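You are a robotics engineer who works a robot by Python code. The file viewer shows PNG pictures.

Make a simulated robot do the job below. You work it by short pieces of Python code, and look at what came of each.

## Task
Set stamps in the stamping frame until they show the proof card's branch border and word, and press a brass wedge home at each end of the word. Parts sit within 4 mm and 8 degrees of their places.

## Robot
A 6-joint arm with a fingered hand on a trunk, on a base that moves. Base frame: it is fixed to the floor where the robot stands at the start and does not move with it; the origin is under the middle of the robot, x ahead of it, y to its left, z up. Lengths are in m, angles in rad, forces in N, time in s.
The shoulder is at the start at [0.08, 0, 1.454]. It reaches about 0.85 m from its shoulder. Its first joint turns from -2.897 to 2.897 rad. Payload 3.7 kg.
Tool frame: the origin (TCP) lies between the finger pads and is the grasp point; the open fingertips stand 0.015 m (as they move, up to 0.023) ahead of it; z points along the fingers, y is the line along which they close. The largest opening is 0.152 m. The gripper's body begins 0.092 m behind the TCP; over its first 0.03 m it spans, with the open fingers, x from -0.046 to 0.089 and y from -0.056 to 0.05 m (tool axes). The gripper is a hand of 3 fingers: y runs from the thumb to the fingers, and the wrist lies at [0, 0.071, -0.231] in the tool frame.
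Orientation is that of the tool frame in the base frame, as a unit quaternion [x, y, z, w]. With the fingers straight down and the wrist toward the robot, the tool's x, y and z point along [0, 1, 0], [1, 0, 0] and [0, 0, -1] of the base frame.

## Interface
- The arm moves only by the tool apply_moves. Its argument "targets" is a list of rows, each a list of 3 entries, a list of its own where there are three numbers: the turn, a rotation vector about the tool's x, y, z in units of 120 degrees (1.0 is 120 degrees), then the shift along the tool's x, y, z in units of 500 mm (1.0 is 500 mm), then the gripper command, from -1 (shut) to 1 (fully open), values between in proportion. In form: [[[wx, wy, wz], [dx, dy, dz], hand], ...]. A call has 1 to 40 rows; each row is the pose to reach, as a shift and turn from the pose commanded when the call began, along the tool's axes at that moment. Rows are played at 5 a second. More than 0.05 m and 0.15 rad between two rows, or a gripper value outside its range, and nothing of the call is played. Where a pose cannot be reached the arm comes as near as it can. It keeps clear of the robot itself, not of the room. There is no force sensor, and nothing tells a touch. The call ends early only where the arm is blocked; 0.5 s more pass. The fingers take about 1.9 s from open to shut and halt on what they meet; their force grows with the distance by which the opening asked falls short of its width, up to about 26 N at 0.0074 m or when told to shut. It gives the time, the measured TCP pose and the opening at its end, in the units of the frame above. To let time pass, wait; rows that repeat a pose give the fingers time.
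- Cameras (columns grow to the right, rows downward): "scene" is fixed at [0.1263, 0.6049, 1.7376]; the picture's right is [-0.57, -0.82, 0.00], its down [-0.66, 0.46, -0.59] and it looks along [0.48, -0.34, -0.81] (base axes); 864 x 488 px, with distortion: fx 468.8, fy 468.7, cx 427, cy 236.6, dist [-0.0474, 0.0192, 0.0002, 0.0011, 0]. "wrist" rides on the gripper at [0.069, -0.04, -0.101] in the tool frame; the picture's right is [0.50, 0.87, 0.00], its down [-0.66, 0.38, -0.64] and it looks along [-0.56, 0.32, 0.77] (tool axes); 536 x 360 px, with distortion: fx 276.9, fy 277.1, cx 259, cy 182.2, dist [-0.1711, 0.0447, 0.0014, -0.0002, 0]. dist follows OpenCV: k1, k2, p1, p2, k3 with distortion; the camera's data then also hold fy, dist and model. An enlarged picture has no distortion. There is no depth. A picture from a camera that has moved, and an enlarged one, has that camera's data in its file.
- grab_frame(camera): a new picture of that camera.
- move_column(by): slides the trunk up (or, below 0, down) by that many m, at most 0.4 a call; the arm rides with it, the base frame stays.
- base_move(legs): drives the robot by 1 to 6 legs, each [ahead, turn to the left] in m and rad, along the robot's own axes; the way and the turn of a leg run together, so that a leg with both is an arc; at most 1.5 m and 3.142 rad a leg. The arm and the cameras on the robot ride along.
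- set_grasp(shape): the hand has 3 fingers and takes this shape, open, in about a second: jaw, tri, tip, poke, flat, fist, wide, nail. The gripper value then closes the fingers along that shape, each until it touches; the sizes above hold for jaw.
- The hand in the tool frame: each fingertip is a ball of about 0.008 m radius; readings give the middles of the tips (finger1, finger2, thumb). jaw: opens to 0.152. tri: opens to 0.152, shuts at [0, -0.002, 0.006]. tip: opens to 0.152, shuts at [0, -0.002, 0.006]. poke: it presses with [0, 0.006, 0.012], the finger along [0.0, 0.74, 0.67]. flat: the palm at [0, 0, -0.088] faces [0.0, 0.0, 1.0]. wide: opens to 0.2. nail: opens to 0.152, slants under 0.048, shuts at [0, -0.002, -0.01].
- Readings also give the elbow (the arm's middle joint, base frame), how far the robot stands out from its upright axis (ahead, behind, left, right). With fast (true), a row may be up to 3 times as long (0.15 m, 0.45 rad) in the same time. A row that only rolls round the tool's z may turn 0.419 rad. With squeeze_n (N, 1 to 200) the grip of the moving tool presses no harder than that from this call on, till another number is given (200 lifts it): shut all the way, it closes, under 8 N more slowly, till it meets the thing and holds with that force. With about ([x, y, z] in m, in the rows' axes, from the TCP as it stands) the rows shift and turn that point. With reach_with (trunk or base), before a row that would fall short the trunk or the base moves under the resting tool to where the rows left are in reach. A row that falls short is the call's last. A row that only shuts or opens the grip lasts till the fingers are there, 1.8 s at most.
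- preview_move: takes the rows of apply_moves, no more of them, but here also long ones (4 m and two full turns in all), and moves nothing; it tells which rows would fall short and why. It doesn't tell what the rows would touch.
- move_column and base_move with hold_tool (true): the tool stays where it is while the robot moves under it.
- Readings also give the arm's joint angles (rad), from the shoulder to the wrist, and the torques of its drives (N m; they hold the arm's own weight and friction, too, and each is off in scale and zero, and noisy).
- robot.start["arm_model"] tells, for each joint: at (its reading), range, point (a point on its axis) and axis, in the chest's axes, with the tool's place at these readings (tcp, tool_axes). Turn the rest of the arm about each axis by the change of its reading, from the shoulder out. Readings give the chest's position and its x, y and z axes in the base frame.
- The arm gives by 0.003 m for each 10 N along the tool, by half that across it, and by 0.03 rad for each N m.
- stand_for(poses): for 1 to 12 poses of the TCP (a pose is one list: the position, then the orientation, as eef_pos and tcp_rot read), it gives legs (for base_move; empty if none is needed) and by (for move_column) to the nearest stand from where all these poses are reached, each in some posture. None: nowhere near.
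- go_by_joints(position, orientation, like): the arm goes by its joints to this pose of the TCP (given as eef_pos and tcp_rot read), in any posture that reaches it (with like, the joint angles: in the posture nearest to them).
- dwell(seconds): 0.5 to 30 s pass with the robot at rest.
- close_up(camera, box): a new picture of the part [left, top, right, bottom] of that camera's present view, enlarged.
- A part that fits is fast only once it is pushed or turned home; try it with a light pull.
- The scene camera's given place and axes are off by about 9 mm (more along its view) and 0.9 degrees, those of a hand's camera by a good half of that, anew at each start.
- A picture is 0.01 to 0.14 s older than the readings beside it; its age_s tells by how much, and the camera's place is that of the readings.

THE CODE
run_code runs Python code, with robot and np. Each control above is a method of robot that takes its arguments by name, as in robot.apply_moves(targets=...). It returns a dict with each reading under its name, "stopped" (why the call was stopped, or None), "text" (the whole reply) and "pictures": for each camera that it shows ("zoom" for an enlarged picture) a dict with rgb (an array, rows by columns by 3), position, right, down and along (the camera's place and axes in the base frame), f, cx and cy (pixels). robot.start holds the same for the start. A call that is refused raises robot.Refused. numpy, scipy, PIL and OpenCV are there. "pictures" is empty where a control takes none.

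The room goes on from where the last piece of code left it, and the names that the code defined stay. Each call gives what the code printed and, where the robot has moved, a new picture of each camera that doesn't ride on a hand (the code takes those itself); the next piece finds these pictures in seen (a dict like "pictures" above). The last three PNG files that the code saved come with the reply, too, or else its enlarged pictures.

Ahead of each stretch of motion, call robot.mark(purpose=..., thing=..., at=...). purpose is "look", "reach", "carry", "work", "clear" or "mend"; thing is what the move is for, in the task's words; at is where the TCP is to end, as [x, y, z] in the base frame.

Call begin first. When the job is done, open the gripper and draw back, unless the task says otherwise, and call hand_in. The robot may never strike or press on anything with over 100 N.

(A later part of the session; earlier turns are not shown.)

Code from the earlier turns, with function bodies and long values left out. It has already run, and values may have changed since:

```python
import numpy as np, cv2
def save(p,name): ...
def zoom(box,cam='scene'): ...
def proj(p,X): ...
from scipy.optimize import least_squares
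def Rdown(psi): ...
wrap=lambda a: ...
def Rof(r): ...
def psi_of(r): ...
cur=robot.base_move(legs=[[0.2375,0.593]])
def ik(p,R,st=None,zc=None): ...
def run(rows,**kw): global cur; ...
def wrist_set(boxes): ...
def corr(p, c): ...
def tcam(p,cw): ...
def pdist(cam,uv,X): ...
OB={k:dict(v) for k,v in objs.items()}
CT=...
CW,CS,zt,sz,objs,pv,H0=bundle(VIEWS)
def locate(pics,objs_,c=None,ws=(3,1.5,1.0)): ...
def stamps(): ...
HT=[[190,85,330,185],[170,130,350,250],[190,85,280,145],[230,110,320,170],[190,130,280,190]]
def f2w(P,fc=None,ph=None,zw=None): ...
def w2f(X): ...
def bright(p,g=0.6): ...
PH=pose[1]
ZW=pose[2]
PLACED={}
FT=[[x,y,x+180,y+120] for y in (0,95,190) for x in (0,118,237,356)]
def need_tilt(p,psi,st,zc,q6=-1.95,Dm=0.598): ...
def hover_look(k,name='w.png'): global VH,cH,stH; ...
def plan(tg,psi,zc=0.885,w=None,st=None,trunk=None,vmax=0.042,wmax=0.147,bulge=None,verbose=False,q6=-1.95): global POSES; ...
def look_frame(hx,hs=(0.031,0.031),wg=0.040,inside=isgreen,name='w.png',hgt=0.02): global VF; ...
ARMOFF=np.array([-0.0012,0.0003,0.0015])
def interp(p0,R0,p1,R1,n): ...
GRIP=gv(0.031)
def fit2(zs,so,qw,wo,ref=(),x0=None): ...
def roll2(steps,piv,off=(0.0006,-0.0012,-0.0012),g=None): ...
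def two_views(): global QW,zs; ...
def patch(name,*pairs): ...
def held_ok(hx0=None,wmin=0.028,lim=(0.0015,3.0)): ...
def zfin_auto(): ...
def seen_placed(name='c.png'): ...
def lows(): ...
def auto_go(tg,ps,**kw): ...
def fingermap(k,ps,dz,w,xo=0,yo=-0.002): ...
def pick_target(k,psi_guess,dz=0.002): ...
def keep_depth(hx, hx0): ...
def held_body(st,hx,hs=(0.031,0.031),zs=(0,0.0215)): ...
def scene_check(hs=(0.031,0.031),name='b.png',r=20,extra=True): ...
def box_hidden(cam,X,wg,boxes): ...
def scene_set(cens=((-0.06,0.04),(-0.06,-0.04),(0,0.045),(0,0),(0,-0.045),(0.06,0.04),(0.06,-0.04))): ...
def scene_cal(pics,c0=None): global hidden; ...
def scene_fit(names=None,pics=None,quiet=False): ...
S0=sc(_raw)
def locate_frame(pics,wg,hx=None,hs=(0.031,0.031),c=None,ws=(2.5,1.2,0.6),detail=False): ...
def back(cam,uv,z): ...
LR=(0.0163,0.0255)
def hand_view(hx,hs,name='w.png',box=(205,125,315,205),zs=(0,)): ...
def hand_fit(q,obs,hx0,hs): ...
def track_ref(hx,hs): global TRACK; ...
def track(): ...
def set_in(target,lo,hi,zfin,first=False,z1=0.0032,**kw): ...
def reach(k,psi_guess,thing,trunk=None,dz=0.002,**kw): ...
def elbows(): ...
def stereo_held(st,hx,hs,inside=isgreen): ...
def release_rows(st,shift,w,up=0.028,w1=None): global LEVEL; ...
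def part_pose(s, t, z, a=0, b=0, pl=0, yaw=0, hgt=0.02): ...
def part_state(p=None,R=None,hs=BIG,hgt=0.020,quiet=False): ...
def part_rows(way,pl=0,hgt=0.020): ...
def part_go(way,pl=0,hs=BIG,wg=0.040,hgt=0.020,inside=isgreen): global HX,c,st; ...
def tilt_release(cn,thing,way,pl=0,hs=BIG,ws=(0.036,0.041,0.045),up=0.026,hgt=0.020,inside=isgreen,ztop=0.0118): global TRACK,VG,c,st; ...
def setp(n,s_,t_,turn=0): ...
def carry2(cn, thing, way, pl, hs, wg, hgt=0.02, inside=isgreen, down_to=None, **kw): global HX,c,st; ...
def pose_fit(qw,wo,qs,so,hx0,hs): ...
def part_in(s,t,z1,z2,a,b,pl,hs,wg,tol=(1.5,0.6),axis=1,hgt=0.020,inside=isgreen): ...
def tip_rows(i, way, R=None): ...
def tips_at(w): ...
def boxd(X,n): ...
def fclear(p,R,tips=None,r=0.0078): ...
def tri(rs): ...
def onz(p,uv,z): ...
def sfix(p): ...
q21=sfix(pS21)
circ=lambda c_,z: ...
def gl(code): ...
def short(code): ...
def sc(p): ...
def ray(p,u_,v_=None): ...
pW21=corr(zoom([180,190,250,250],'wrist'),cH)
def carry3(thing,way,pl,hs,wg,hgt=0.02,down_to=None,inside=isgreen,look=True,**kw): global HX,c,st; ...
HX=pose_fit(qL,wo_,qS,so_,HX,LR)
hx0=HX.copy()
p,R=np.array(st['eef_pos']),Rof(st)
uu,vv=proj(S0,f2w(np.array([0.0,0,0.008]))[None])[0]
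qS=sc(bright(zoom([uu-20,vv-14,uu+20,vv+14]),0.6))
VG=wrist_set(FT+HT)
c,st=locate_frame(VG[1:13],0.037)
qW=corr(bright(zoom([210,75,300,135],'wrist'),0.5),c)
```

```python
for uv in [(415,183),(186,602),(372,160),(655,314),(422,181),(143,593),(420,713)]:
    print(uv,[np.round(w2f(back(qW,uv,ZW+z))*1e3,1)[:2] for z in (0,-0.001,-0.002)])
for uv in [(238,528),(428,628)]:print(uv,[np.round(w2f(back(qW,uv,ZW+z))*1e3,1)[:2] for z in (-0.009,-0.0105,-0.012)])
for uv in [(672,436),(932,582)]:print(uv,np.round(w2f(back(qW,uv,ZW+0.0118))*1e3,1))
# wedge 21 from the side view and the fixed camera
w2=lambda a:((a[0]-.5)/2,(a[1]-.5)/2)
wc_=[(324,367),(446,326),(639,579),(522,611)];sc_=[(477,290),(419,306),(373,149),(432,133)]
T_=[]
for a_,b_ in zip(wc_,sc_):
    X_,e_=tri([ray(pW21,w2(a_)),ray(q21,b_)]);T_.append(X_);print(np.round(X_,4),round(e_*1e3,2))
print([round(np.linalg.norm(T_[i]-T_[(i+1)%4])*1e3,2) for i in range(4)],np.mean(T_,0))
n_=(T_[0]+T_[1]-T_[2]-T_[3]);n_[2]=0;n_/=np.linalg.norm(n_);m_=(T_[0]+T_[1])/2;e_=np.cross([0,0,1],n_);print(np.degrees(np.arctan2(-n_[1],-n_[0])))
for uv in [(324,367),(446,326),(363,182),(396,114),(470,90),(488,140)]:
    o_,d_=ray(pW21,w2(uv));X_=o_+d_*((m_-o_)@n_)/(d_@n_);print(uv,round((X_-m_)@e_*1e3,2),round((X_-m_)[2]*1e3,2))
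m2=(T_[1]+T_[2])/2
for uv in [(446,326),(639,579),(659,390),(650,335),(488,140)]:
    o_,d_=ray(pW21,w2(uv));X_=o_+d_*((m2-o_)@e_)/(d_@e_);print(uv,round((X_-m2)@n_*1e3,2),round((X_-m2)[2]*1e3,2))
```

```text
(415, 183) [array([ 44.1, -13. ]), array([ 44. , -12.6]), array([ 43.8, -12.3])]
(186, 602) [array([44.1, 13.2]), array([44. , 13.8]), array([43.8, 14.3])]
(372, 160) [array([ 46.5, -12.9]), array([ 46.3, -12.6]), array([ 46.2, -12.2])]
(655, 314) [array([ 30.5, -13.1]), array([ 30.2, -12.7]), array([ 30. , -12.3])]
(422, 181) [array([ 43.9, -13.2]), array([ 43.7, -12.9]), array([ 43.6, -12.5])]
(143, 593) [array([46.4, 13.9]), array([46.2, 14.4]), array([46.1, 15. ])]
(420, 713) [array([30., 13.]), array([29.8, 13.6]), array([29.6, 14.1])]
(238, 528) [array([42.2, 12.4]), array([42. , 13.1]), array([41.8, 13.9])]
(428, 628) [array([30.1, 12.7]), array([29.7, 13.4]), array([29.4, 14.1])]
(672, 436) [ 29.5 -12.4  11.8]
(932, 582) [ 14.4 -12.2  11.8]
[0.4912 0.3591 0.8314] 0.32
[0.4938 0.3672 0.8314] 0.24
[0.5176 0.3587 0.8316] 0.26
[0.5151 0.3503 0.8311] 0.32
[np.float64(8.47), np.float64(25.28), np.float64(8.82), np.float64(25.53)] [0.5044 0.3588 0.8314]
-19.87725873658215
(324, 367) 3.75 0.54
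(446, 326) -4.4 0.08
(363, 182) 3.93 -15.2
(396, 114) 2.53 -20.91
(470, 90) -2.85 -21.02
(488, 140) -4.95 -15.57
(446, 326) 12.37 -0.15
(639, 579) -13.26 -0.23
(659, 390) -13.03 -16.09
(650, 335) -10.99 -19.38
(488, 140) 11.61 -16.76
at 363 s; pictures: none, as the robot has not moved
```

```python
WH=(0.0255,0.0086);HG=0.0218;ZWT=0.8314
OB[21].update(x=0.5045,y=0.3583,ang=-19.9,a=0.0255,b=0.0086)
OB[20].update(x=0.5462,y=0.5980,ang=-61.2,a=0.0255,b=0.0086)
setp('E',4.76,-0.17,-0.6);setp('O',-12.2,0,-0.6)
HXs=HX.copy();HX=np.array([0,0.0115,0.002,0,0,0])
tg_tips=np.array([[0.0104,0.0059,0.0052],[-0.0104,0.0059,0.0052],[0,-0.0075,0.0047]])
for a_,z_ in [(0,2.5),(10,0),(12,0),(12,-0.5),(14,-0.5)]:
    p,R=part_pose(-39,0.3,z_,a_,0,pl=0,hgt=HG)
    print(a_,z_,fclear(p,R,tg_tips),fclear(p,R,tips_at(0.018)),'near corner z %.1f'%(z_-12.75*np.sin(np.radians(a_))),[ (np.round(ik(*part_pose(s_,0.3,z_,a_,0,pl=0,hgt=HG),cur,1.365)[1],3)) for s_ in (-39,39)],np.round(ik(p,R,cur,1.365)[0],2))
HX=HXs
def wedge_target(k,psi,yo=0.012,dz=0.0035):
    o=OB[k];ps=psi+((o['ang']-psi+90)%180-90);e=np.array([np.cos(np.radians(ps)),np.sin(np.radians(ps)),0])
    return np.array([o['x'],o['y'],ZWT+dz])+e*yo,ps
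g,ps=wedge_target(21,-19.9);print(g,ps)
rg=plan(g+[0,0,0.024],ps,zc=0.882,w=0.024);print(len(rg[0]));lows();print(robot.preview_move(targets=rg[0])['text'])
```

```text
0 2.5 {'f1': ('N', np.float64(1.5)), 'f2': ('L2', np.float64(1.5)), 'th': ('N', np.float64(4.0))} {'f1': ('N', np.float64(0.7)), 'f2': ('L2', np.float64(0.7)), 'th': ('T1', np.float64(1.7))} near corner z 2.5 [np.float64(0.529), np.float64(0.577)] [ 0.95  0.46  1.27  0.48 -1.21  2.35]
10 0 {'f1': ('N', np.float64(-0.3)), 'f2': ('L2', np.float64(-0.3)), 'th': ('N', np.float64(3.0))} {'f1': ('N', np.float64(-1.5)), 'f2': ('L2', np.float64(-1.5)), 'th': ('T1', np.float64(5.4))} near corner z -2.2 [np.float64(0.513), np.float64(0.562)] [ 1.02  0.35  1.37  0.66 -1.14  2.23]
12 0 {'f1': ('N', np.float64(-0.2)), 'f2': ('L2', np.float64(-0.2)), 'th': ('N', np.float64(3.4))} {'f1': ('N', np.float64(-1.5)), 'f2': ('L2', np.float64(-1.5)), 'th': ('T1', np.float64(6.5))} near corner z -2.7 [np.float64(0.511), np.float64(0.56)] [ 1.03  0.33  1.39  0.7  -1.12  2.21]
12 -0.5 {'f1': ('N', np.float64(-0.7)), 'f2': ('L2', np.float64(-0.7)), 'th': ('N', np.float64(2.9))} {'f1': ('N', np.float64(-2.0)), 'f2': ('L2', np.float64(-2.0)), 'th': ('T1', np.float64(6.1))} near corner z -3.2 [np.float64(0.511), np.float64(0.56)] [ 1.03  0.33  1.39  0.7  -1.12  2.2 ]
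14 -0.5 {'f1': ('N', np.float64(-0.7)), 'f2': ('L2', np.float64(-0.7)), 'th': ('N', np.float64(3.2))} {'f1': ('N', np.float64(-2.0)), 'f2': ('L1', np.float64(-2.0)), 'th': ('T1', np.float64(7.3))} near corner z -3.6 [np.float64(0.509), np.float64(0.558)] [ 1.05  0.32  1.4   0.74 -1.1   2.17]
[0.5158 0.3542 0.8349] -19.9
turn 49 bulge 0.00 max lean 0 (end need 0) step 0.042 0.069 rows 16 maxD 0.553 qmin [-0.45  0.01  1.09 -0.7  -1.79 -2.32] qmax [ 0.86  0.61  2.03 -0.53 -1.28 -1.95] maxdq 0.19
16
lowest point over tops mm [17, 22, 23, 23, 23, 23, 23, 23, 23, 23, 23, 23, 21, 11, 2, 0]
left to go mm [519, 486, 444, 401, 359, 317, 274, 232, 189, 147, 105, 62, 20, 0, 0, 0]
every row is in reach
fingertips at the last pose, as now bent (base frame): [[0.495, 0.337, 0.853], [0.51, 0.38, 0.853], [0.54, 0.345, 0.853]]
at 363 s; pictures: scene
```

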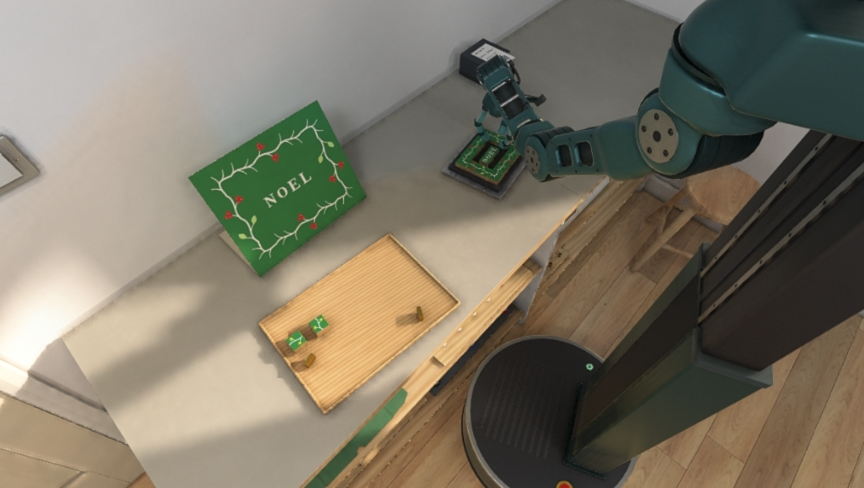

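```python
TRACK=None
g,ps=wedge_target(21,-19.9,dz=0.0042)
robot.mark(purpose='reach',thing='brass wedge for the left end',at=list(map(float,g)))
auto_go(g+[0,0,0.023],ps,zc=0.882,w=0.024)
def wrist_tool(box,gam=0.7):
    q=bright(zoom(list(box),'wrist'),gam);q['rgb']=cv2.resize(q['rgb'],None,fx=2,fy=2,interpolation=cv2.INTER_CUBIC);q.update(f=q['f']*2,cx=q['cx']*2+.5,cy=q['cy']*2+.5);return q
def wedge_pts(hx):
    Rh=cv2.Rodrigues(np.array(hx[3:6],float))[0];ks=[(sx,sy,z) for z in (0,0.0158) for sx,sy in((-1,-1),(1,-1),(1,1),(-1,1))]+[(0.64*sx,sy,HG) for sx,sy in((-1,-1),(1,-1),(1,1),(-1,1))]
    return np.array([hx[:3]+Rh@np.array([sx*WH[1]/2,sy*WH[0]/2,z]) for sx,sy,z in ks])
def draw_wedge(cam,X,name):
    im_=cam['rgb'].copy();uv=proj(cam,X)
    for i,a in enumerate(uv): cv2.drawMarker(im_,(int(round(a[0])),int(round(a[1]))),(255,0,255) if i<4 else (0,255,255) if i<8 else (255,0,0),cv2.MARKER_CROSS,9,1)
    save(im_,name);return np.round(uv)
def rel_wedge(k,st_):
    o=OB[k];R_=Rof(st_);return np.r_[R_.T@(np.array([o['x'],o['y'],ZWT])-np.array(st_['eef_pos'])),0,0,np.radians((psi_of(st_)-o['ang']+90)%180-90)]
hxw=rel_wedge(21,cur);print(np.round(hxw,4))
qL=wrist_tool((225,105,315,175));print(draw_wedge(tcam(qL,CW),wedge_pts(hxw),'w.png'))
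save(robot.grab_frame(camera='wrist')['pictures']['wrist'],'a.png')
```

```text
turn 49 bulge 0.00 max lean 0 (end need 0) step 0.042 0.069 rows 16 maxD 0.553 qmin [-0.45  0.01  1.09 -0.7  -1.79 -2.32] qmax [ 0.86  0.61  2.03 -0.53 -1.28 -1.95] maxdq 0.19
t 366.4 stopped None pos [0.5134, 0.353, 0.8577] psi -19.63 w 0.025 chest [0.2248, 0.0671, 1.365] base [0.2234, 0.0668, 0.588]
  tips [[0.0185, 0.0103, 0.0064], [-0.0168, 0.0096, 0.0063], [0.0005, -0.0203, 0.006]] q [-0.452, 0.054, 0.0, 1.892, -0.695, -1.74, -1.957]
[-0.002   0.0101  0.0263  0.      0.      0.0047]
[[258. 430.]
 [334. 311.]
 [732. 511.]
 [648. 618.]
 [269. 285.]
 [340. 170.]
 [709. 363.]
 [632. 467.]
 [285. 216.]
 [330. 143.]
 [688. 331.]
 [639. 397.]]
at 366 s; pictures: scene, w.png, a.png
```

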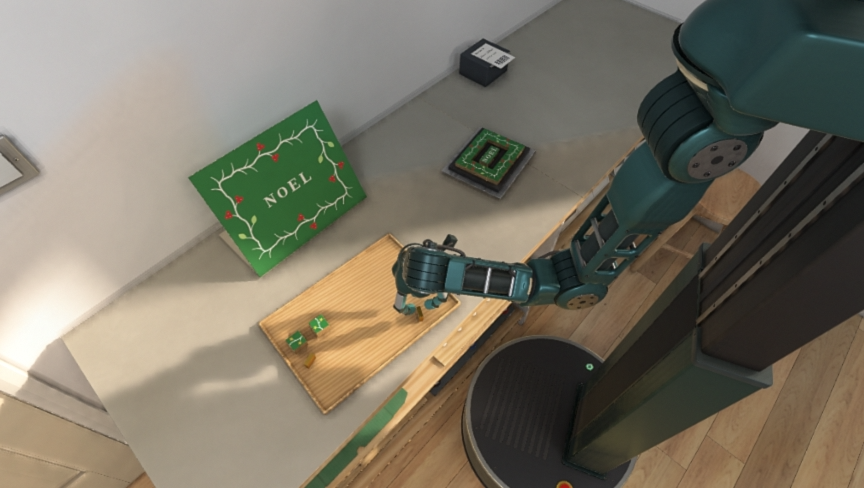

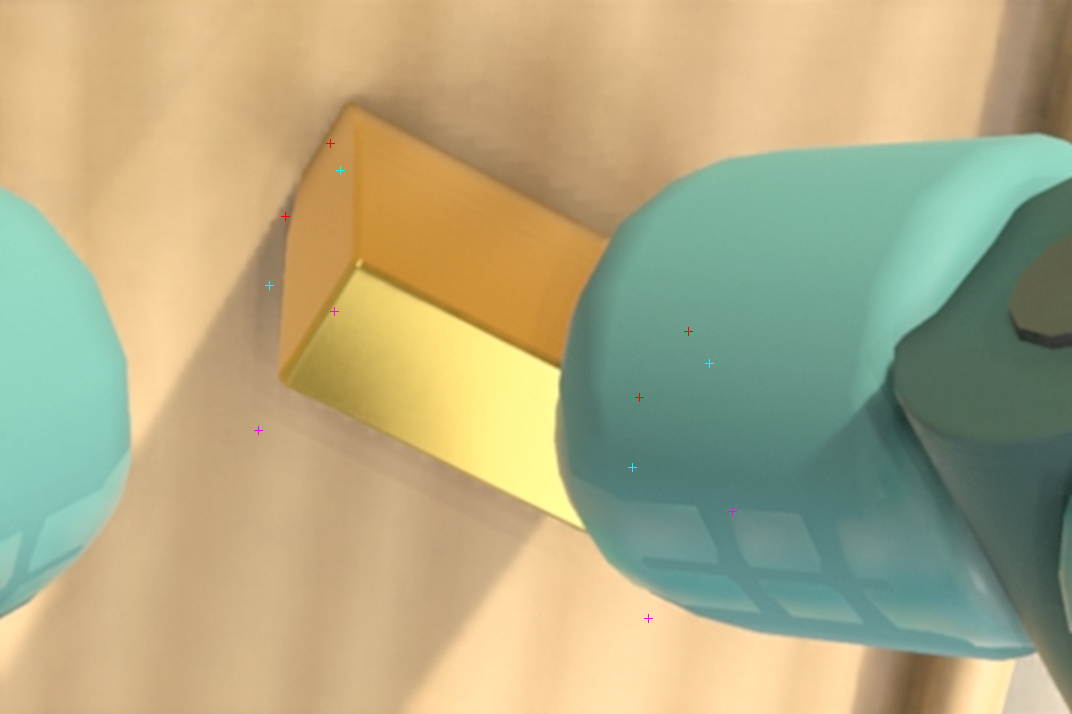

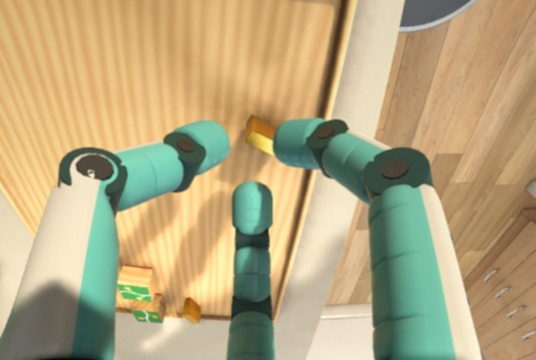

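```python
def scene_tips(st_,cen,name='b.png',r=20,X=None,gam=0.7,rad=0.008):
    uu,vv=proj(S0,np.array(cen)[None])[0];q=sc(bright(zoom([uu-r,vv-r*0.62,uu+r,vv+r*0.62]),gam));im_=q['rgb'].copy()
    for tp in cur['fingertips']:
        Xc=np.array(st_['eef_pos'])+Rof(st_)@np.array(tp);a=proj(q,Xc[None])[0];rr=q['f']*rad/((Xc-q['position'])@q['along'])
        cv2.circle(im_,(int(round(a[0])),int(round(a[1]))),int(round(rr)),(255,0,255),1);print(np.round(a),round(rr))
    q2=dict(q,rgb=im_)
    if X is not None: print(draw_wedge(q2,X,name)[:4])
    else: save(im_,name)
    return q
Xw=np.array(cur['eef_pos'])+wedge_pts(hxw)@Rof(cur).T
qS=scene_tips(cur,[0.51,0.355,0.84],X=Xw)
VH=wrist_set(CT)
try:
    cH,stH=locate(VH,stamps()) if callable(stamps) else (None,None)
except Exception as ex: print(ex)
short(hover_look.__code__)
```

```text
[575. 213.] 57
[330. 269.] 57
[395.  55.] 56
[[383. 240.]
 [441. 226.]
 [488. 383.]
 [429. 398.]]
seen tool [0.5144 0.3522 0.8595] psi -19.48 z axis [ 0.0014 -0.0006 -1.    ] | minus reading [ 1.0168 -0.7945  1.7761] | stamps {8: 46, 9: 27} med 0.32
too many values to unpack (expected 2)
G:wrist_set + NULL G:CT CALL: STORE_:VH G:locate + NULL G:VH CONST:1 CONST:None BINARY: G:stamps + NULL CALL: CALL: UNPACK: STORE_:cH STORE_:stH STORE:M FAST:k CONST:20 COMPAR:bool(<) POP_JU:to L1 G:fit_obj + NULL G:VH CONST:1 CONST:None BINARY: G:cH BUILD_: CONST:8 BINARY:* G:OB FAST:k BINARY: G:ZT CONST:(1.8, 1) CONST:('ws',) CALL_K: STORE:o G:print + NULL CONST:'  moved by mm' G:round + NULL FAST:o CONST:'x' BINARY: G:OB FAST:k BINARY: CONST:'x' BINARY: BINARY:- CONST:1000.0 BINARY:* CONST:2 CALL: G:round + NULL FAST:o CONST:'y' BINARY: G:OB FAST:k BINARY: CONST:'y' BINARY: BINARY:- CONST:1000.0 BINARY:* CONST:2 CALL: CONST:'deg %.1f' FAST:o CONST:'ang'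 BINARY: G:OB FAST:k BINARY: CONST:'ang' BINARY: BINARY:- BINARY:% CALL: POP_TO: G:OB FAST:k BINARY: ATTR:update + NULL|self FAST:o CONST:'x' BINARY: FAST:o CONST:'y' BINARY: FAST:o CONST:'ang' BINARY: CONST:('x', 'y', 'ang') CALL_K: POP_TO: G:save + NULL G:overlay + NULL G:corr + NULL G:VH CONST:0 BINARY: G:cH CALL: G:OB GET_IT: FAST_A:j SWAP: BUILD_: SWAP: GET_IT: FOR_IT:to L3 STORE:j G:orect + NULL G:OB FAST:j BINARY: CALL: LIST_A: JUMP_B:to L2 END_FO: POP_TO: SWAP: STORE:j CALL: FAST:name CALL: POP_TO: RETURN:None SWAP: POP_TO: SWAP: STORE:j RERAIS:
at 366 s; pictures: b.png
```

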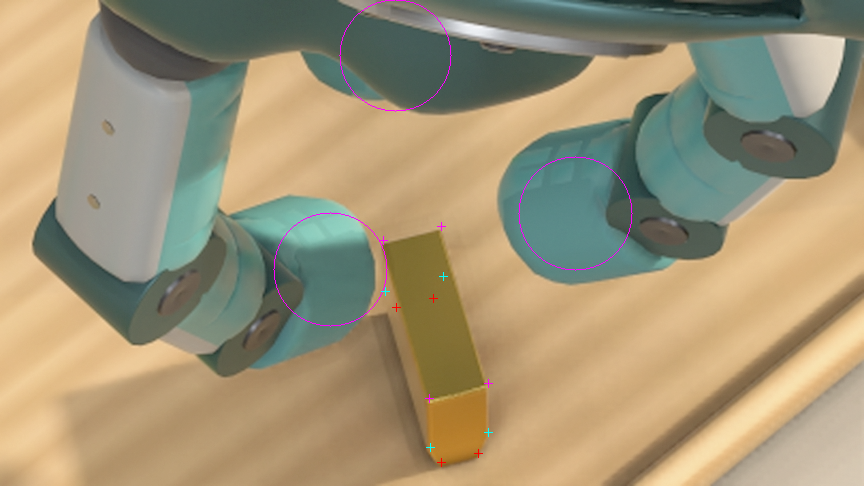

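```python
def wfit(q,obs,hx0,sd=(0.0004,0.002,0.002,0.005,0.005,0.02),qs=None,so=(),st_=None,ss=0.0003):
    cam=tcam(q,CW);hx0=np.array(hx0,float)
    def fn(x):
        X=wedge_pts(x);r=[pdist(cam,np.array(uv,float),X[i])/0.00015 for i,uv in obs]
        if qs is not None:
            Xw=np.array(st_['eef_pos'])+X@Rof(st_).T;r+=[pdist(qs,np.array(uv,float),Xw[i])/ss for i,uv in so]
        return np.concatenate(r+[(x-hx0)/np.array(sd)])
    r=least_squares(fn,hx0,x_scale=0.001);print('wedge in tool mm',np.round(r.x[:3]*1e3,2),'deg',np.round(np.degrees(r.x[3:]),2),'max res %.1f'%abs(r.fun).max());return r.x
hxw=wfit(qL,[(0,(279,379)),(1,(359,259)),(9,(351,103))],[0.0002,0.0103,0.028,0,0,0.0047])
def tool_rows(ds,grips,rz=None):
    return [[[0,0,0 if rz is None else float(rz[i]/np.radians(120))],[float(v_/0.5) for v_ in d],float(g_)] for i,(d,g_) in enumerate(zip(ds,grips))]
dd=np.array([hxw[0]-0.0003,hxw[1]-0.012,hxw[2]-0.0027]);print(np.round(dd*1e3,2))
ds=[dd*[0.6,0.6,0.3],dd*[1,1,0.62],dd*[1,1,0.88],dd]
p0_=np.array(cur['eef_pos']);run(tool_rows(ds,[GRIP]*4))
hx1=hxw.copy();hx1[:3]-=Rof(cur).T@(np.array(cur['eef_pos'])-p0_);print(np.round(hx1*1e3,2))
qL=wrist_tool((225,125,315,205));print(draw_wedge(tcam(qL,CW),wedge_pts(hx1),'w.png'))
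qS=scene_tips(cur,[0.51,0.355,0.835],X=np.array(cur['eef_pos'])+wedge_pts(hx1)@Rof(cur).T)
```

```text
wedge in tool mm [ 0.06 10.3  28.4 ] deg [-0.11 -0.16  0.72] max res 0.9
[-0.24 -1.7  25.7 ]
t 367.6 stopped None pos [0.516, 0.3542, 0.8328] psi -19.63 w 0.025 chest [0.2248, 0.067, 1.365] base [0.2234, 0.0668, 0.588]
  tips [[0.0185, 0.0103, 0.0064], [-0.0168, 0.0096, 0.0063], [0.0005, -0.0203, 0.006]] q [-0.449, 0.04, 0.0, 1.806, -0.684, -1.662, -1.895]
[ 2.1  12.38  3.51 -1.86 -2.86 12.48]
[[345. 385.]
 [426. 271.]
 [822. 465.]
 [733. 566.]
 [352. 225.]
 [426. 115.]
 [790. 302.]
 [709. 400.]
 [367. 152.]
 [413.  83.]
 [764. 265.]
 [714. 327.]]
[557. 267.] 56
[317. 323.] 56
[380. 112.] 55
[[398. 228.]
 [457. 214.]
 [502. 371.]
 [443. 385.]]
at 368 s; pictures: scene, w.png, b.png
```

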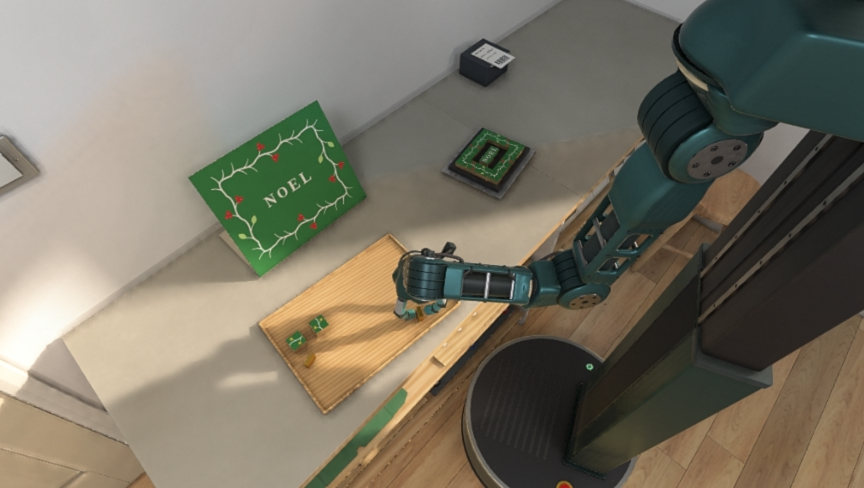

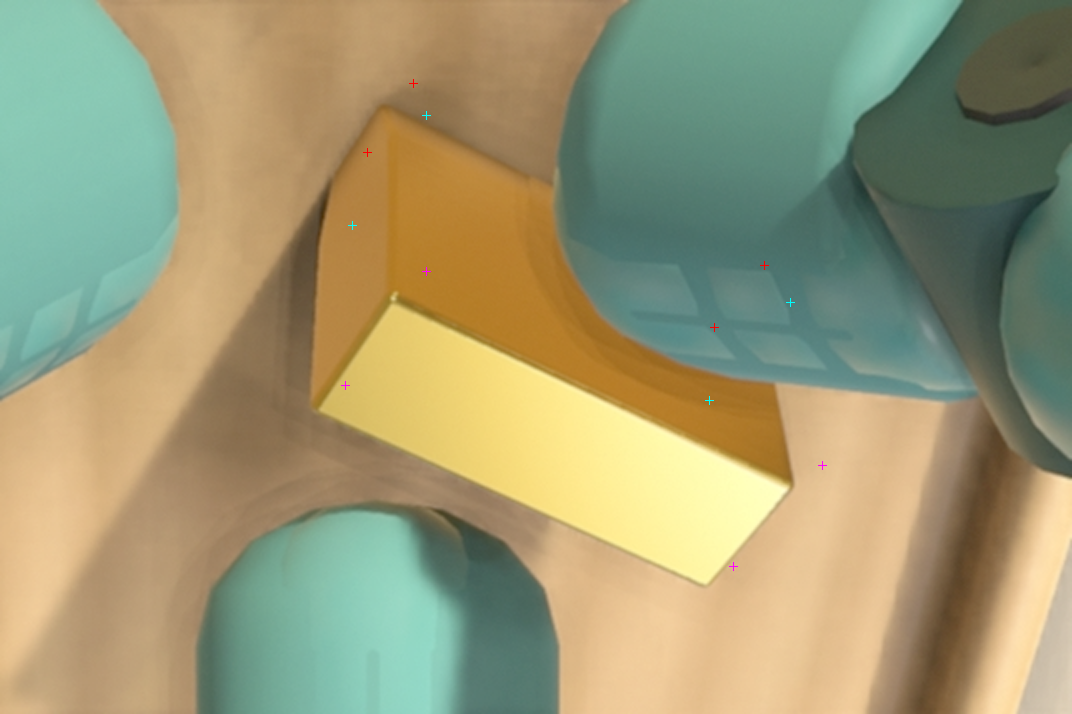

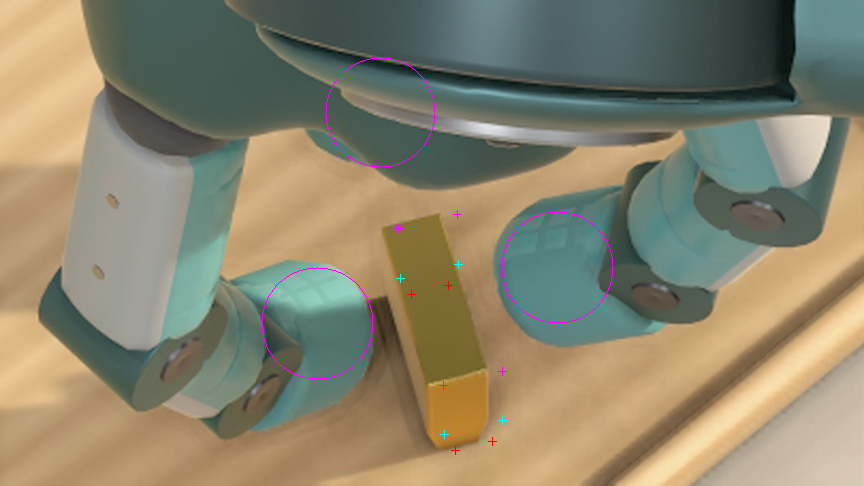

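```python
hx1=wfit(qL,[(0,(312,408)),(1,(395,293)),(2,(794,486)),(3,(707,587)),(9,(385,104))],[0.0001,0.012,0.003,0,0,0.01])
print(draw_wedge(tcam(qL,CW),wedge_pts(hx1),'w.png')[[0,1,2,3,9]])
hx2=wfit(qL,[(0,(312,408)),(1,(395,293)),(2,(794,486)),(3,(707,587))],[0.0001,0.012,0.003,0,0,0.01],sd=(0.003,0.003,0.003,0.003,0.003,0.03))
```

```text
wedge in tool mm [ 0.47 11.45  2.79] deg [-0.07 -0.06  0.43] max res 1.0
[[315. 408.]
 [394. 295.]
 [793. 486.]
 [705. 586.]
 [385. 103.]]
wedge in tool mm [ 0.95 11.14  2.08] deg [ 0.   -0.01  0.57] max res 0.5
at 368 s; pictures: w.png
```

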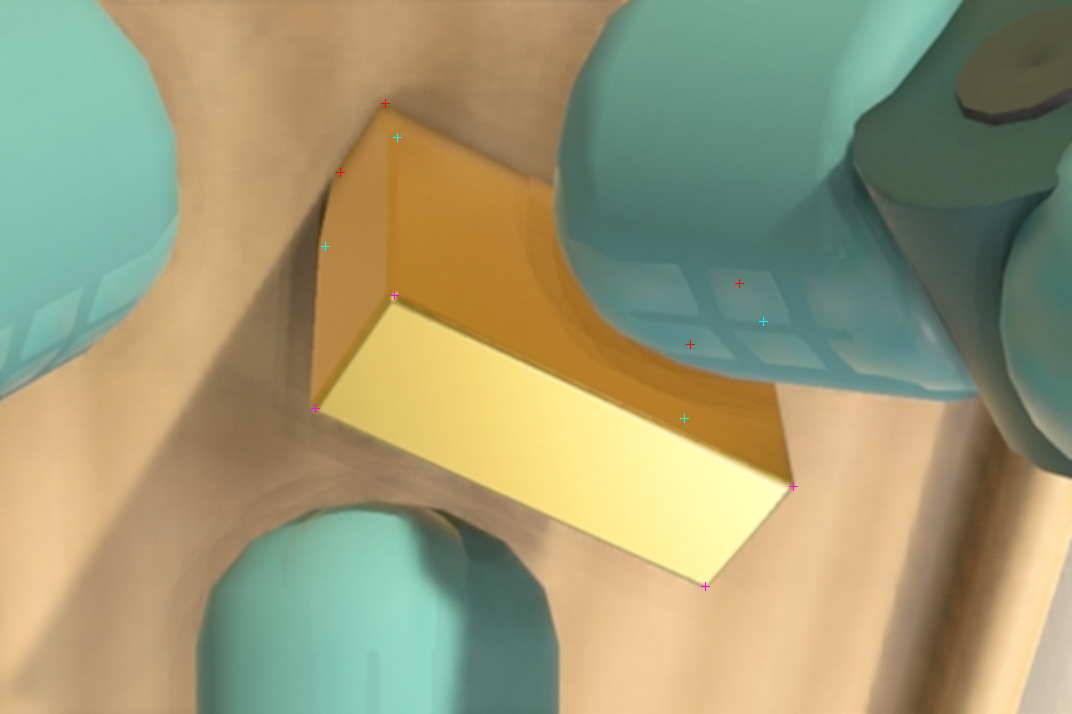

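```python
ds=[[0,0,0],[0,0,0],[0,0,-0.005],[0,0,-0.013],[0,0,-0.021],[0,0,-0.026]]
run(tool_rows(ds,[-1.0]*6),squeeze_n=8);GRIP=-1.0;HELD=(21,OB.pop(21))
qL=wrist_tool((225,125,315,205));print(draw_wedge(tcam(qL,CW),wedge_pts(hx1),'w.png')[[0,1,2,3,9]])
qS=scene_tips(cur,np.array(cur['eef_pos'])-[0.006,0,0.008],X=np.array(cur['eef_pos'])+wedge_pts(hx1)@Rof(cur).T)
```

```text
t 370.3 stopped None pos [0.5177, 0.354, 0.8583] psi -19.70 w 0.0049 chest [0.2249, 0.0671, 1.365] base [0.2234, 0.0668, 0.588]
  tips [[0.0096, 0.0048, 0.0069], [-0.0117, 0.0064, 0.006], [0.0, -0.0052, 0.0055]] q [-0.445, 0.056, 0.0, 1.888, -0.693, -1.735, -1.96]
[[315. 408.]
 [394. 295.]
 [793. 486.]
 [705. 586.]
 [385. 103.]]
[483. 221.] 57
[339. 264.] 57
[399. 171.] 57
[[380. 192.]
 [439. 178.]
 [485. 337.]
 [425. 352.]]
at 370 s; pictures: scene, w.png, b.png
```

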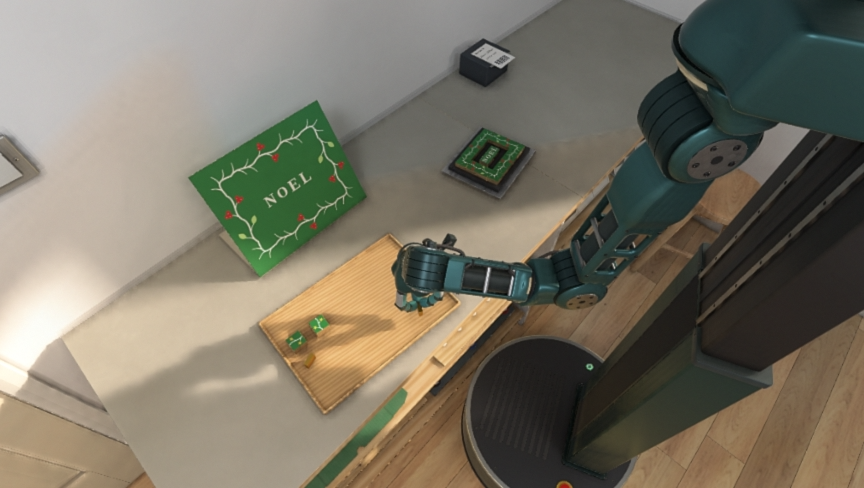

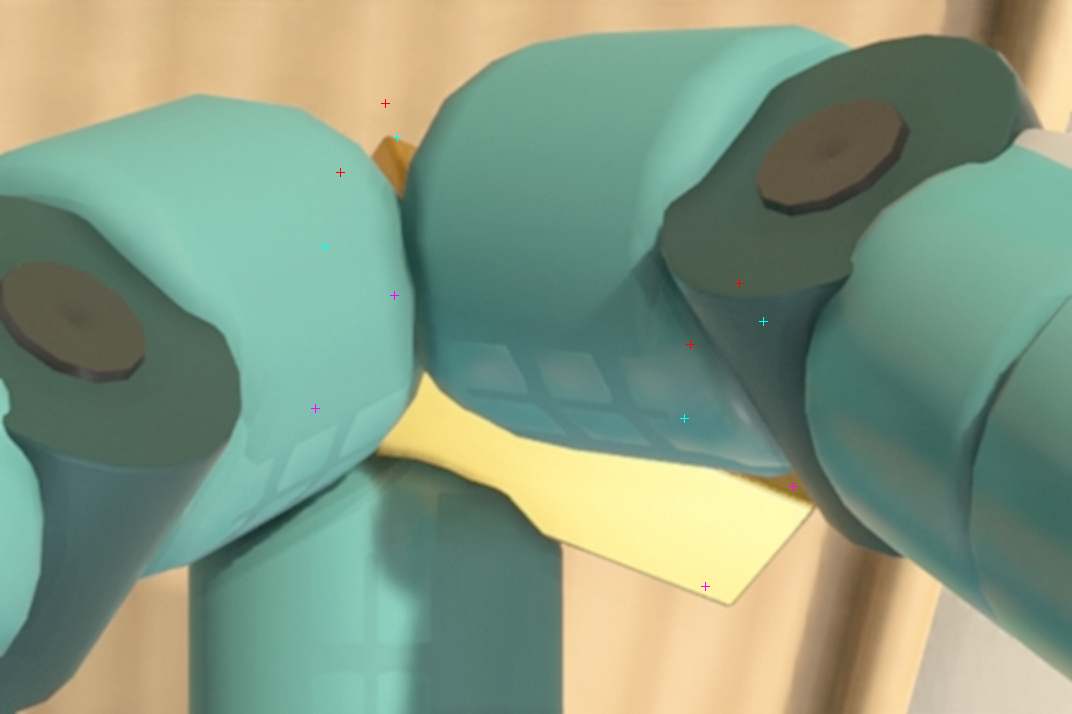

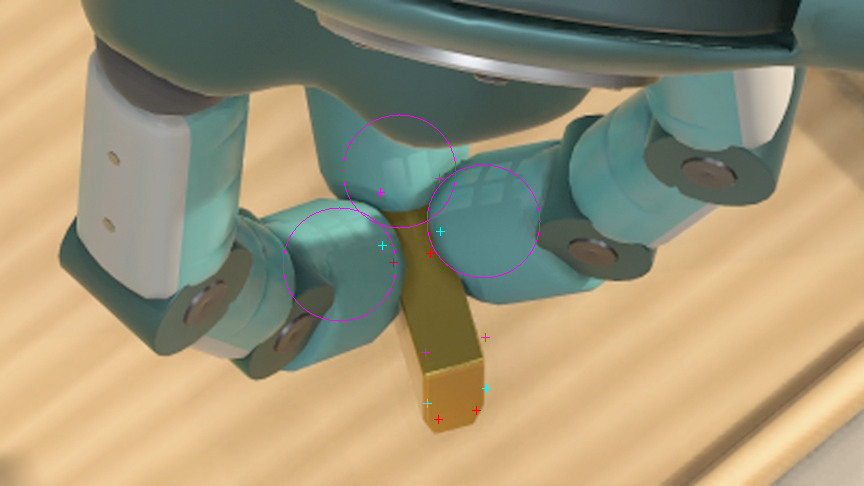

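```python
def wfit2(q,obs,qs,so,hx0,st_,sd=(0.001,0.002,0.001,0.06,0.06,0.06),so_sd=0.0012):
    cam=tcam(q,CW);hx0=np.array(hx0,float)
    def fn(x):
        X=wedge_pts(x[:6]);r=[pdist(cam,np.array(uv,float),X[i])/0.00015 for i,uv in obs]
        Xw=np.array(st_['eef_pos'])+x[6:]+X@Rof(st_).T;r+=[pdist(qs,np.array(uv,float),Xw[i])/0.0002 for i,uv in so]
        return np.concatenate(r+[(x[:6]-hx0)/np.array(sd),x[6:]/so_sd])
    r=least_squares(fn,np.r_[hx0,0,0,0],x_scale=0.001);print('wedge in tool mm',np.round(r.x[:3]*1e3,2),'deg',np.round(np.degrees(r.x[3:6]),2),'arm off',np.round(r.x[6:]*1e3,2),'max res %.1f'%abs(r.fun).max());return r.x[:6]
HX=wfit2(qL,[(2,(815,506)),(3,(731,606)),(9,(389,135))],qS,[(2,(484,358)),(3,(423,375)),(10,(475,423)),(11,(436,433))],[-0.0005,0.0125,0.0028,0,0,0],cur)
print(draw_wedge(tcam(qL,CW),wedge_pts(HX),'w.png')[[2,3,9]])
tg=f2w(np.array([-0.043,0.012,0.043]))
rg=plan(tg,21.6,zc=0.89,wmax=0.19);print(len(rg[0]));lows()
print(robot.preview_move(targets=rg[0])['text'])
```

```text
wedge in tool mm [-0.69 13.69  2.45] deg [ 3.12  0.86 -1.16] arm off [-0.54  0.42 -0.29] max res 0.9
[[815. 507.]
 [731. 605.]
 [390. 135.]]
turn -319 bulge 0.00 max lean 48 (end need 0) step 0.017 0.193 rows 34 maxD 0.518 qmin [-0.45 -0.19  1.34 -0.71 -1.95 -1.96] qmax [ 0.94  0.45  2.26  0.7  -1.27  2.4 ] maxdq 0.16
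34
lowest point over tops mm [5, 20, 33, 35, 35, 36, 36, 37, 38, 38, 39, 40, 41, 40, 39, 39, 40, 41, 41, 40, 38, 37, 37, 36, 36, 35, 34, 33, 32, 32, 28, 18, 9, 7]
left to go mm [450, 448, 439, 424, 410, 395, 380, 365, 349, 334, 317, 301, 285, 268, 251, 234, 217, 201, 184, 168, 152, 137, 122, 107, 93, 78, 64, 49, 34, 19, 4, 0, 0, 0]
every row is in reach
fingertips at the last pose, as now bent (base frame): [[0.77, -0.029, 0.861], [0.761, -0.01, 0.861], [0.776, -0.016, 0.862]]
at 370 s; pictures: scene, w.png
```

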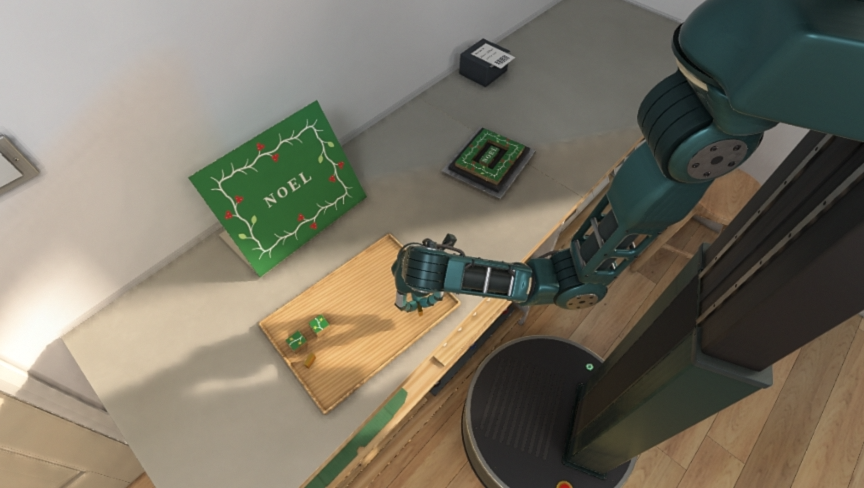

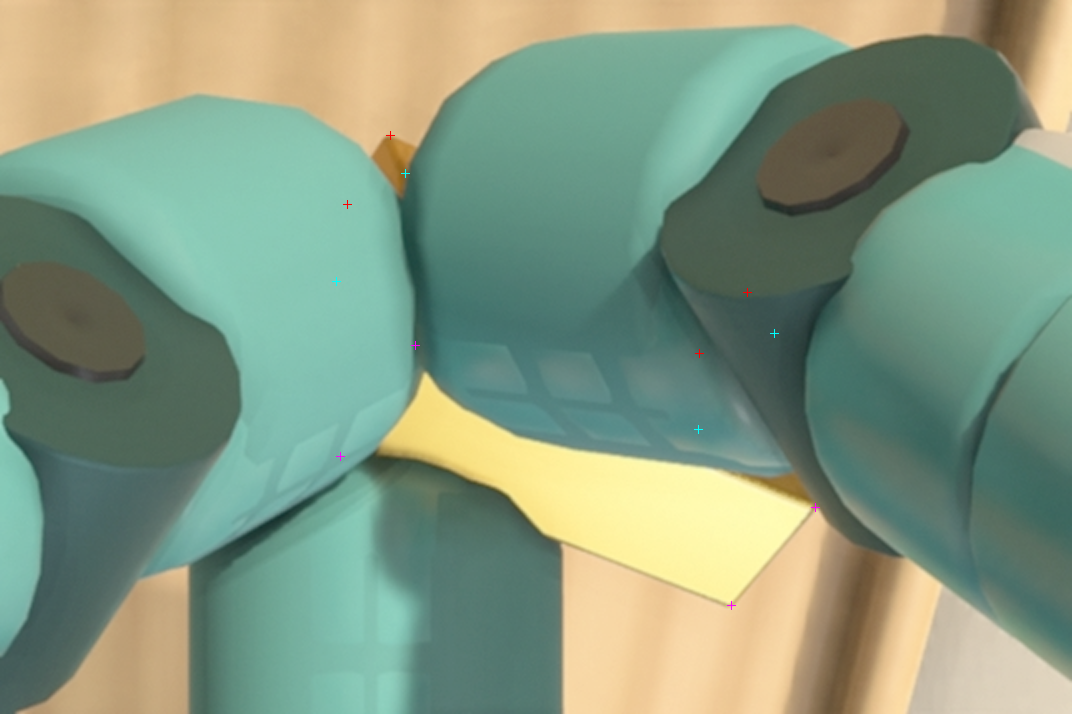

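```python
p0_=np.array(cur['eef_pos'])
print('psi    ',[ps_ for ps_ in range(-20,-350,-30)])
for z_ in (0.875,0.89):
  for u_ in (0,0.25,0.5,0.75,0.9,1.0):
    p=p0_+(tg-p0_)*u_;p[2]=z_
    print(z_,u_,[None if np.isnan(t_) else int(round(np.degrees(t_))) for t_ in [need_tilt(p,ps_,cur,None) for ps_ in range(-20,-350,-30)]])
```

```text
psi     [-20, -50, -80, -110, -140, -170, -200, -230, -260, -290, -320]
0.875 0 [0, 13, 31, 40, 42, 37, 24, 0, 0, 0, 0]
0.875 0.25 [0, 0, 21, 35, 42, 41, 34, 18, 0, 0, 0]
0.875 0.5 [0, 0, 3, 27, 39, 42, 39, 28, 5, 0, 0]
0.875 0.75 [0, 0, 0, 12, 32, 40, 40, 32, 12, 0, 0]
0.875 0.9 [0, 0, 0, 0, 25, 37, 38, 31, 9, 0, 0]
0.875 1.0 [0, 0, 0, 0, 1, 32, 35, 28, 0, 0, 0]
0.89 0 [0, 16, 34, 43, 44, 40, 27, 4, 0, 0, 0]
0.89 0.25 [0, 0, 24, 38, 44, 43, 36, 21, 0, 0, 0]
0.89 0.5 [0, 0, 7, 30, 41, 45, 42, 31, 9, 0, 0]
0.89 0.75 [0, 0, 0, 16, 35, 43, 43, 35, 16, 0, 0]
0.89 0.9 [0, 0, 0, 0, 28, 40, 41, 34, 15, 0, 0]
0.89 1.0 [0, 0, 0, 0, 20, 36, 39, 32, 0, 0, 0]
at 370 s; pictures: none, as the robot has not moved
```

```python
def wedge_look(r=20):
    global c,st,VF,qL,qS
    VF=wrist_set(FT+HT);c,st=locate_frame(VF[1:13],0.008,HX,WH,ws=(3,1.5,0.7))
    qL=wrist_tool((225,125,315,205));print('wrist',draw_wedge(tcam(qL,CW),wedge_pts(HX),'w.png')[[2,3,9]].tolist())
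    Xw=np.array(st['eef_pos'])+wedge_pts(HX)@Rof(st).T
    uu,vv=proj(S0,Xw.mean(0)[None])[0];qS=sc(bright(zoom([uu-r,vv-r*0.62,uu+r,vv+r*0.62]),0.62));print('scene',draw_wedge(qS,Xw,'b.png').tolist())
    part_state(hs=WH,hgt=HG);print(fclear(np.array(st['eef_pos']),Rof(st)))
hx0=HX.copy();MOVING=set();TRACK=None
carry3('brass wedge for the left end',(-42.9,0,17),0,WH,0.008,hgt=HG,look=False)
wedge_look()
```

```text
turn -320 bulge 0.00 max lean 48 (end need 0) step 0.016 0.149 rows 43 maxD 0.521 qmin [-0.45 -0.18  1.32 -0.72 -1.95 -1.96] qmax [ 0.94  0.46  2.25  0.71 -1.25  2.42] maxdq 0.13
turn -320 bulge 0.00 max lean 48 (end need 0) step 0.017 0.188 rows 35 maxD 0.521 qmin [-0.45 -0.18  1.32 -0.71 -1.94 -1.96] qmax [ 0.94  0.45  2.25  0.7  -1.25  2.42] maxdq 0.16
lowest point over tops mm [5, 19, 33, 35, 35, 36, 36, 37, 37, 38, 39, 40, 41, 40, 40, 39, 40, 40, 41, 40, 39, 38, 37, 36, 36, 35, 35, 33, 32, 32, 32, 25, 14, 6, 4]
left to go mm [452, 450, 441, 427, 413, 398, 384, 369, 354, 338, 323, 307, 291, 274, 258, 241, 225, 209, 192, 176, 161, 146, 131, 116, 102, 88, 74, 59, 45, 30, 15, 2, 0, 0, 0]
t 377.8 stopped None pos [0.7723, -0.02, 0.8631] psi 20.36 w 0.0056 chest [0.2251, 0.0667, 1.365] base [0.2234, 0.0668, 0.588]
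  tips [[0.0082, 0.0052, 0.0056], [-0.0115, 0.0053, 0.0055], [0.0, -0.0052, 0.0055]] q [0.944, 0.45, 0.0, 1.333, 0.466, -1.25, 2.4]
edges oT:57(-1.5) oL:11(0.2) sBf:6(-0.5) | T1:39(0.5) B2:30(1.5) L1:4(1.5) T2:23(2.7) T3:6(1.3) B3:32(0.5) N:22(0.6) BR:8(3.4) R1:14(2.0) BL:16(1.2) O:35(0.7) E:25(0.5) R2:1(2.9) TL:19(0.4) L:42(0.9)
seen tool [ 0.7733 -0.0191  0.8614] psi 20.59 z axis [-0.0003  0.0059 -1.    ] | minus reading [ 0.99  0.94 -1.69] sd [0.96 1.03 0.78 0.17 0.15 0.08]
wrist [[815.0, 507.0], [731.0, 605.0], [390.0, 135.0]]
scene [[367.0, 178.0], [391.0, 148.0], [518.0, 211.0], [494.0, 241.0], [354.0, 240.0], [378.0, 210.0], [504.0, 273.0], [480.0, 303.0], [354.0, 257.0], [369.0, 239.0], [495.0, 301.0], [480.0, 320.0]]
bottom [-41.71  -0.87  14.26] far up 3.2 right up 0.6 turn 0.1 
  corners [[-46.0, 11.9, 14.9], [-37.4, 11.9, 15.0], [-37.4, -13.6, 13.6], [-46.0, -13.6, 13.5]] 
  tips low {'f1': [-32.9, 6.2, 25.3], 'f2': [-52.6, 6.5, 25.6], 'th': [-40.9, 16.8, 25.5]}
{'f1': ('N', np.float64(13.2)), 'f2': ('L2', np.float64(13.5)), 'th': ('N', np.float64(14.1))}
at 378 s; pictures: scene, w.png, b.png
```

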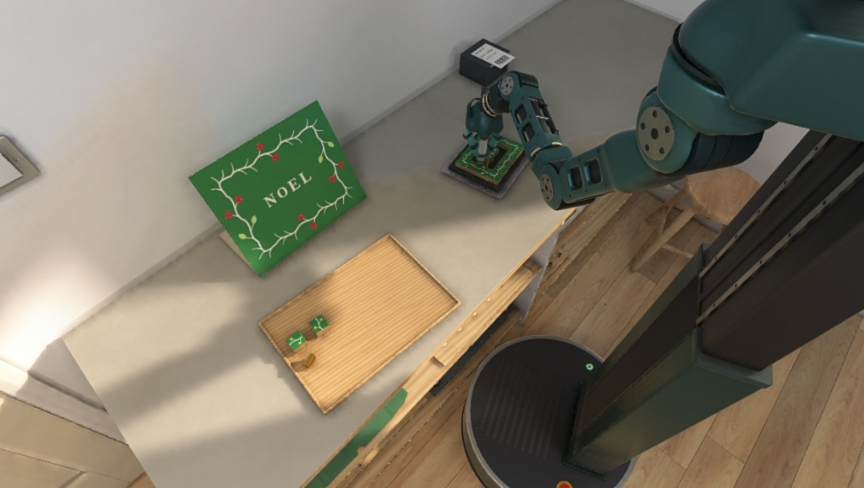

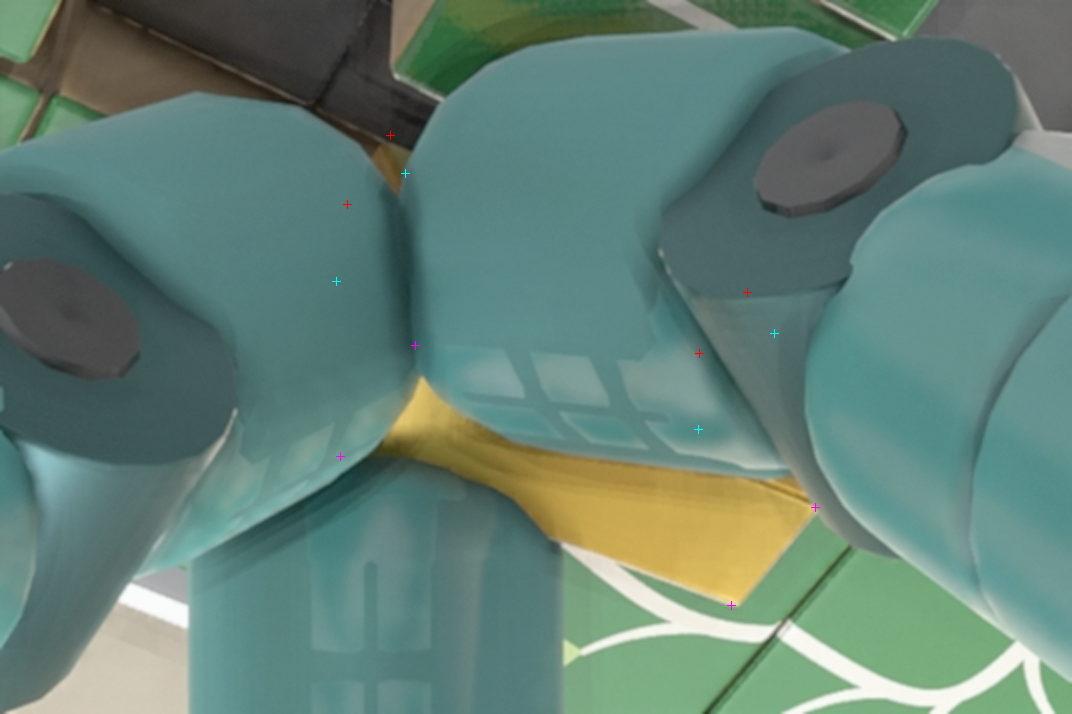

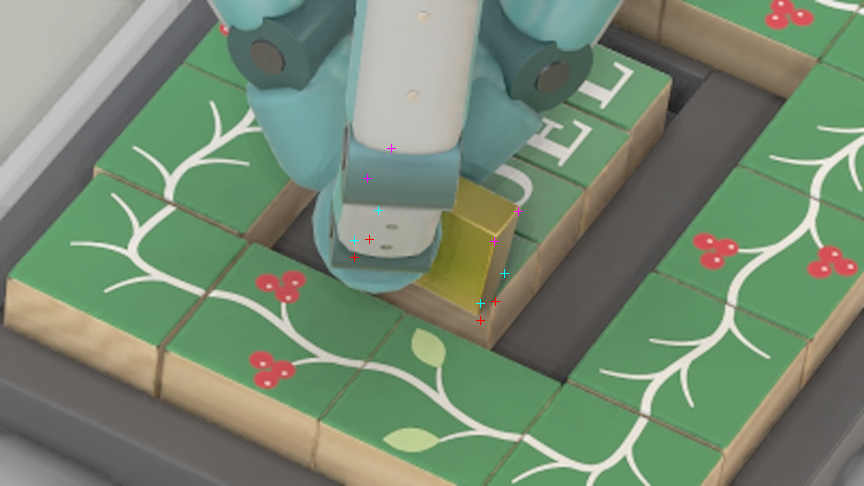

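```python
def carry3(thing,way,pl,hs,wg,hgt=0.02,down_to=None,**kw):
    Rh=cv2.Rodrigues(HX[3:6])[0];psi=wrap(PH+pl+np.degrees(HX[5]));R_=Rdown(np.radians(psi))
    tg_=f2w(np.array(way)*1e-3)-R_@(HX[:3]+Rh[:,2]*hgt)+ARMOFF
    robot.mark(purpose='carry',thing=thing,at=[float(tg_[0]),float(tg_[1]),float(tg_[2]-way[2]*1e-3)])
    auto_go(tg_,psi,zc=0.89,**kw)
def crop(q,box,k,name):
    l,t,r_,b_=box;im_=cv2.resize(q['rgb'][t:b_,l:r_],None,fx=k,fy=k,interpolation=cv2.INTER_CUBIC);save(im_,name)
    return lambda u_,v_:(l+(u_+0.5)/k-0.5,t+(v_+0.5)/k-0.5)
cs_=crop(qS,(400,160,580,360),4,'b.png');cw_=crop(qL,(330,90,470,220),6,'a.png')
```

```text
at 378 s; pictures: b.png, a.png
```

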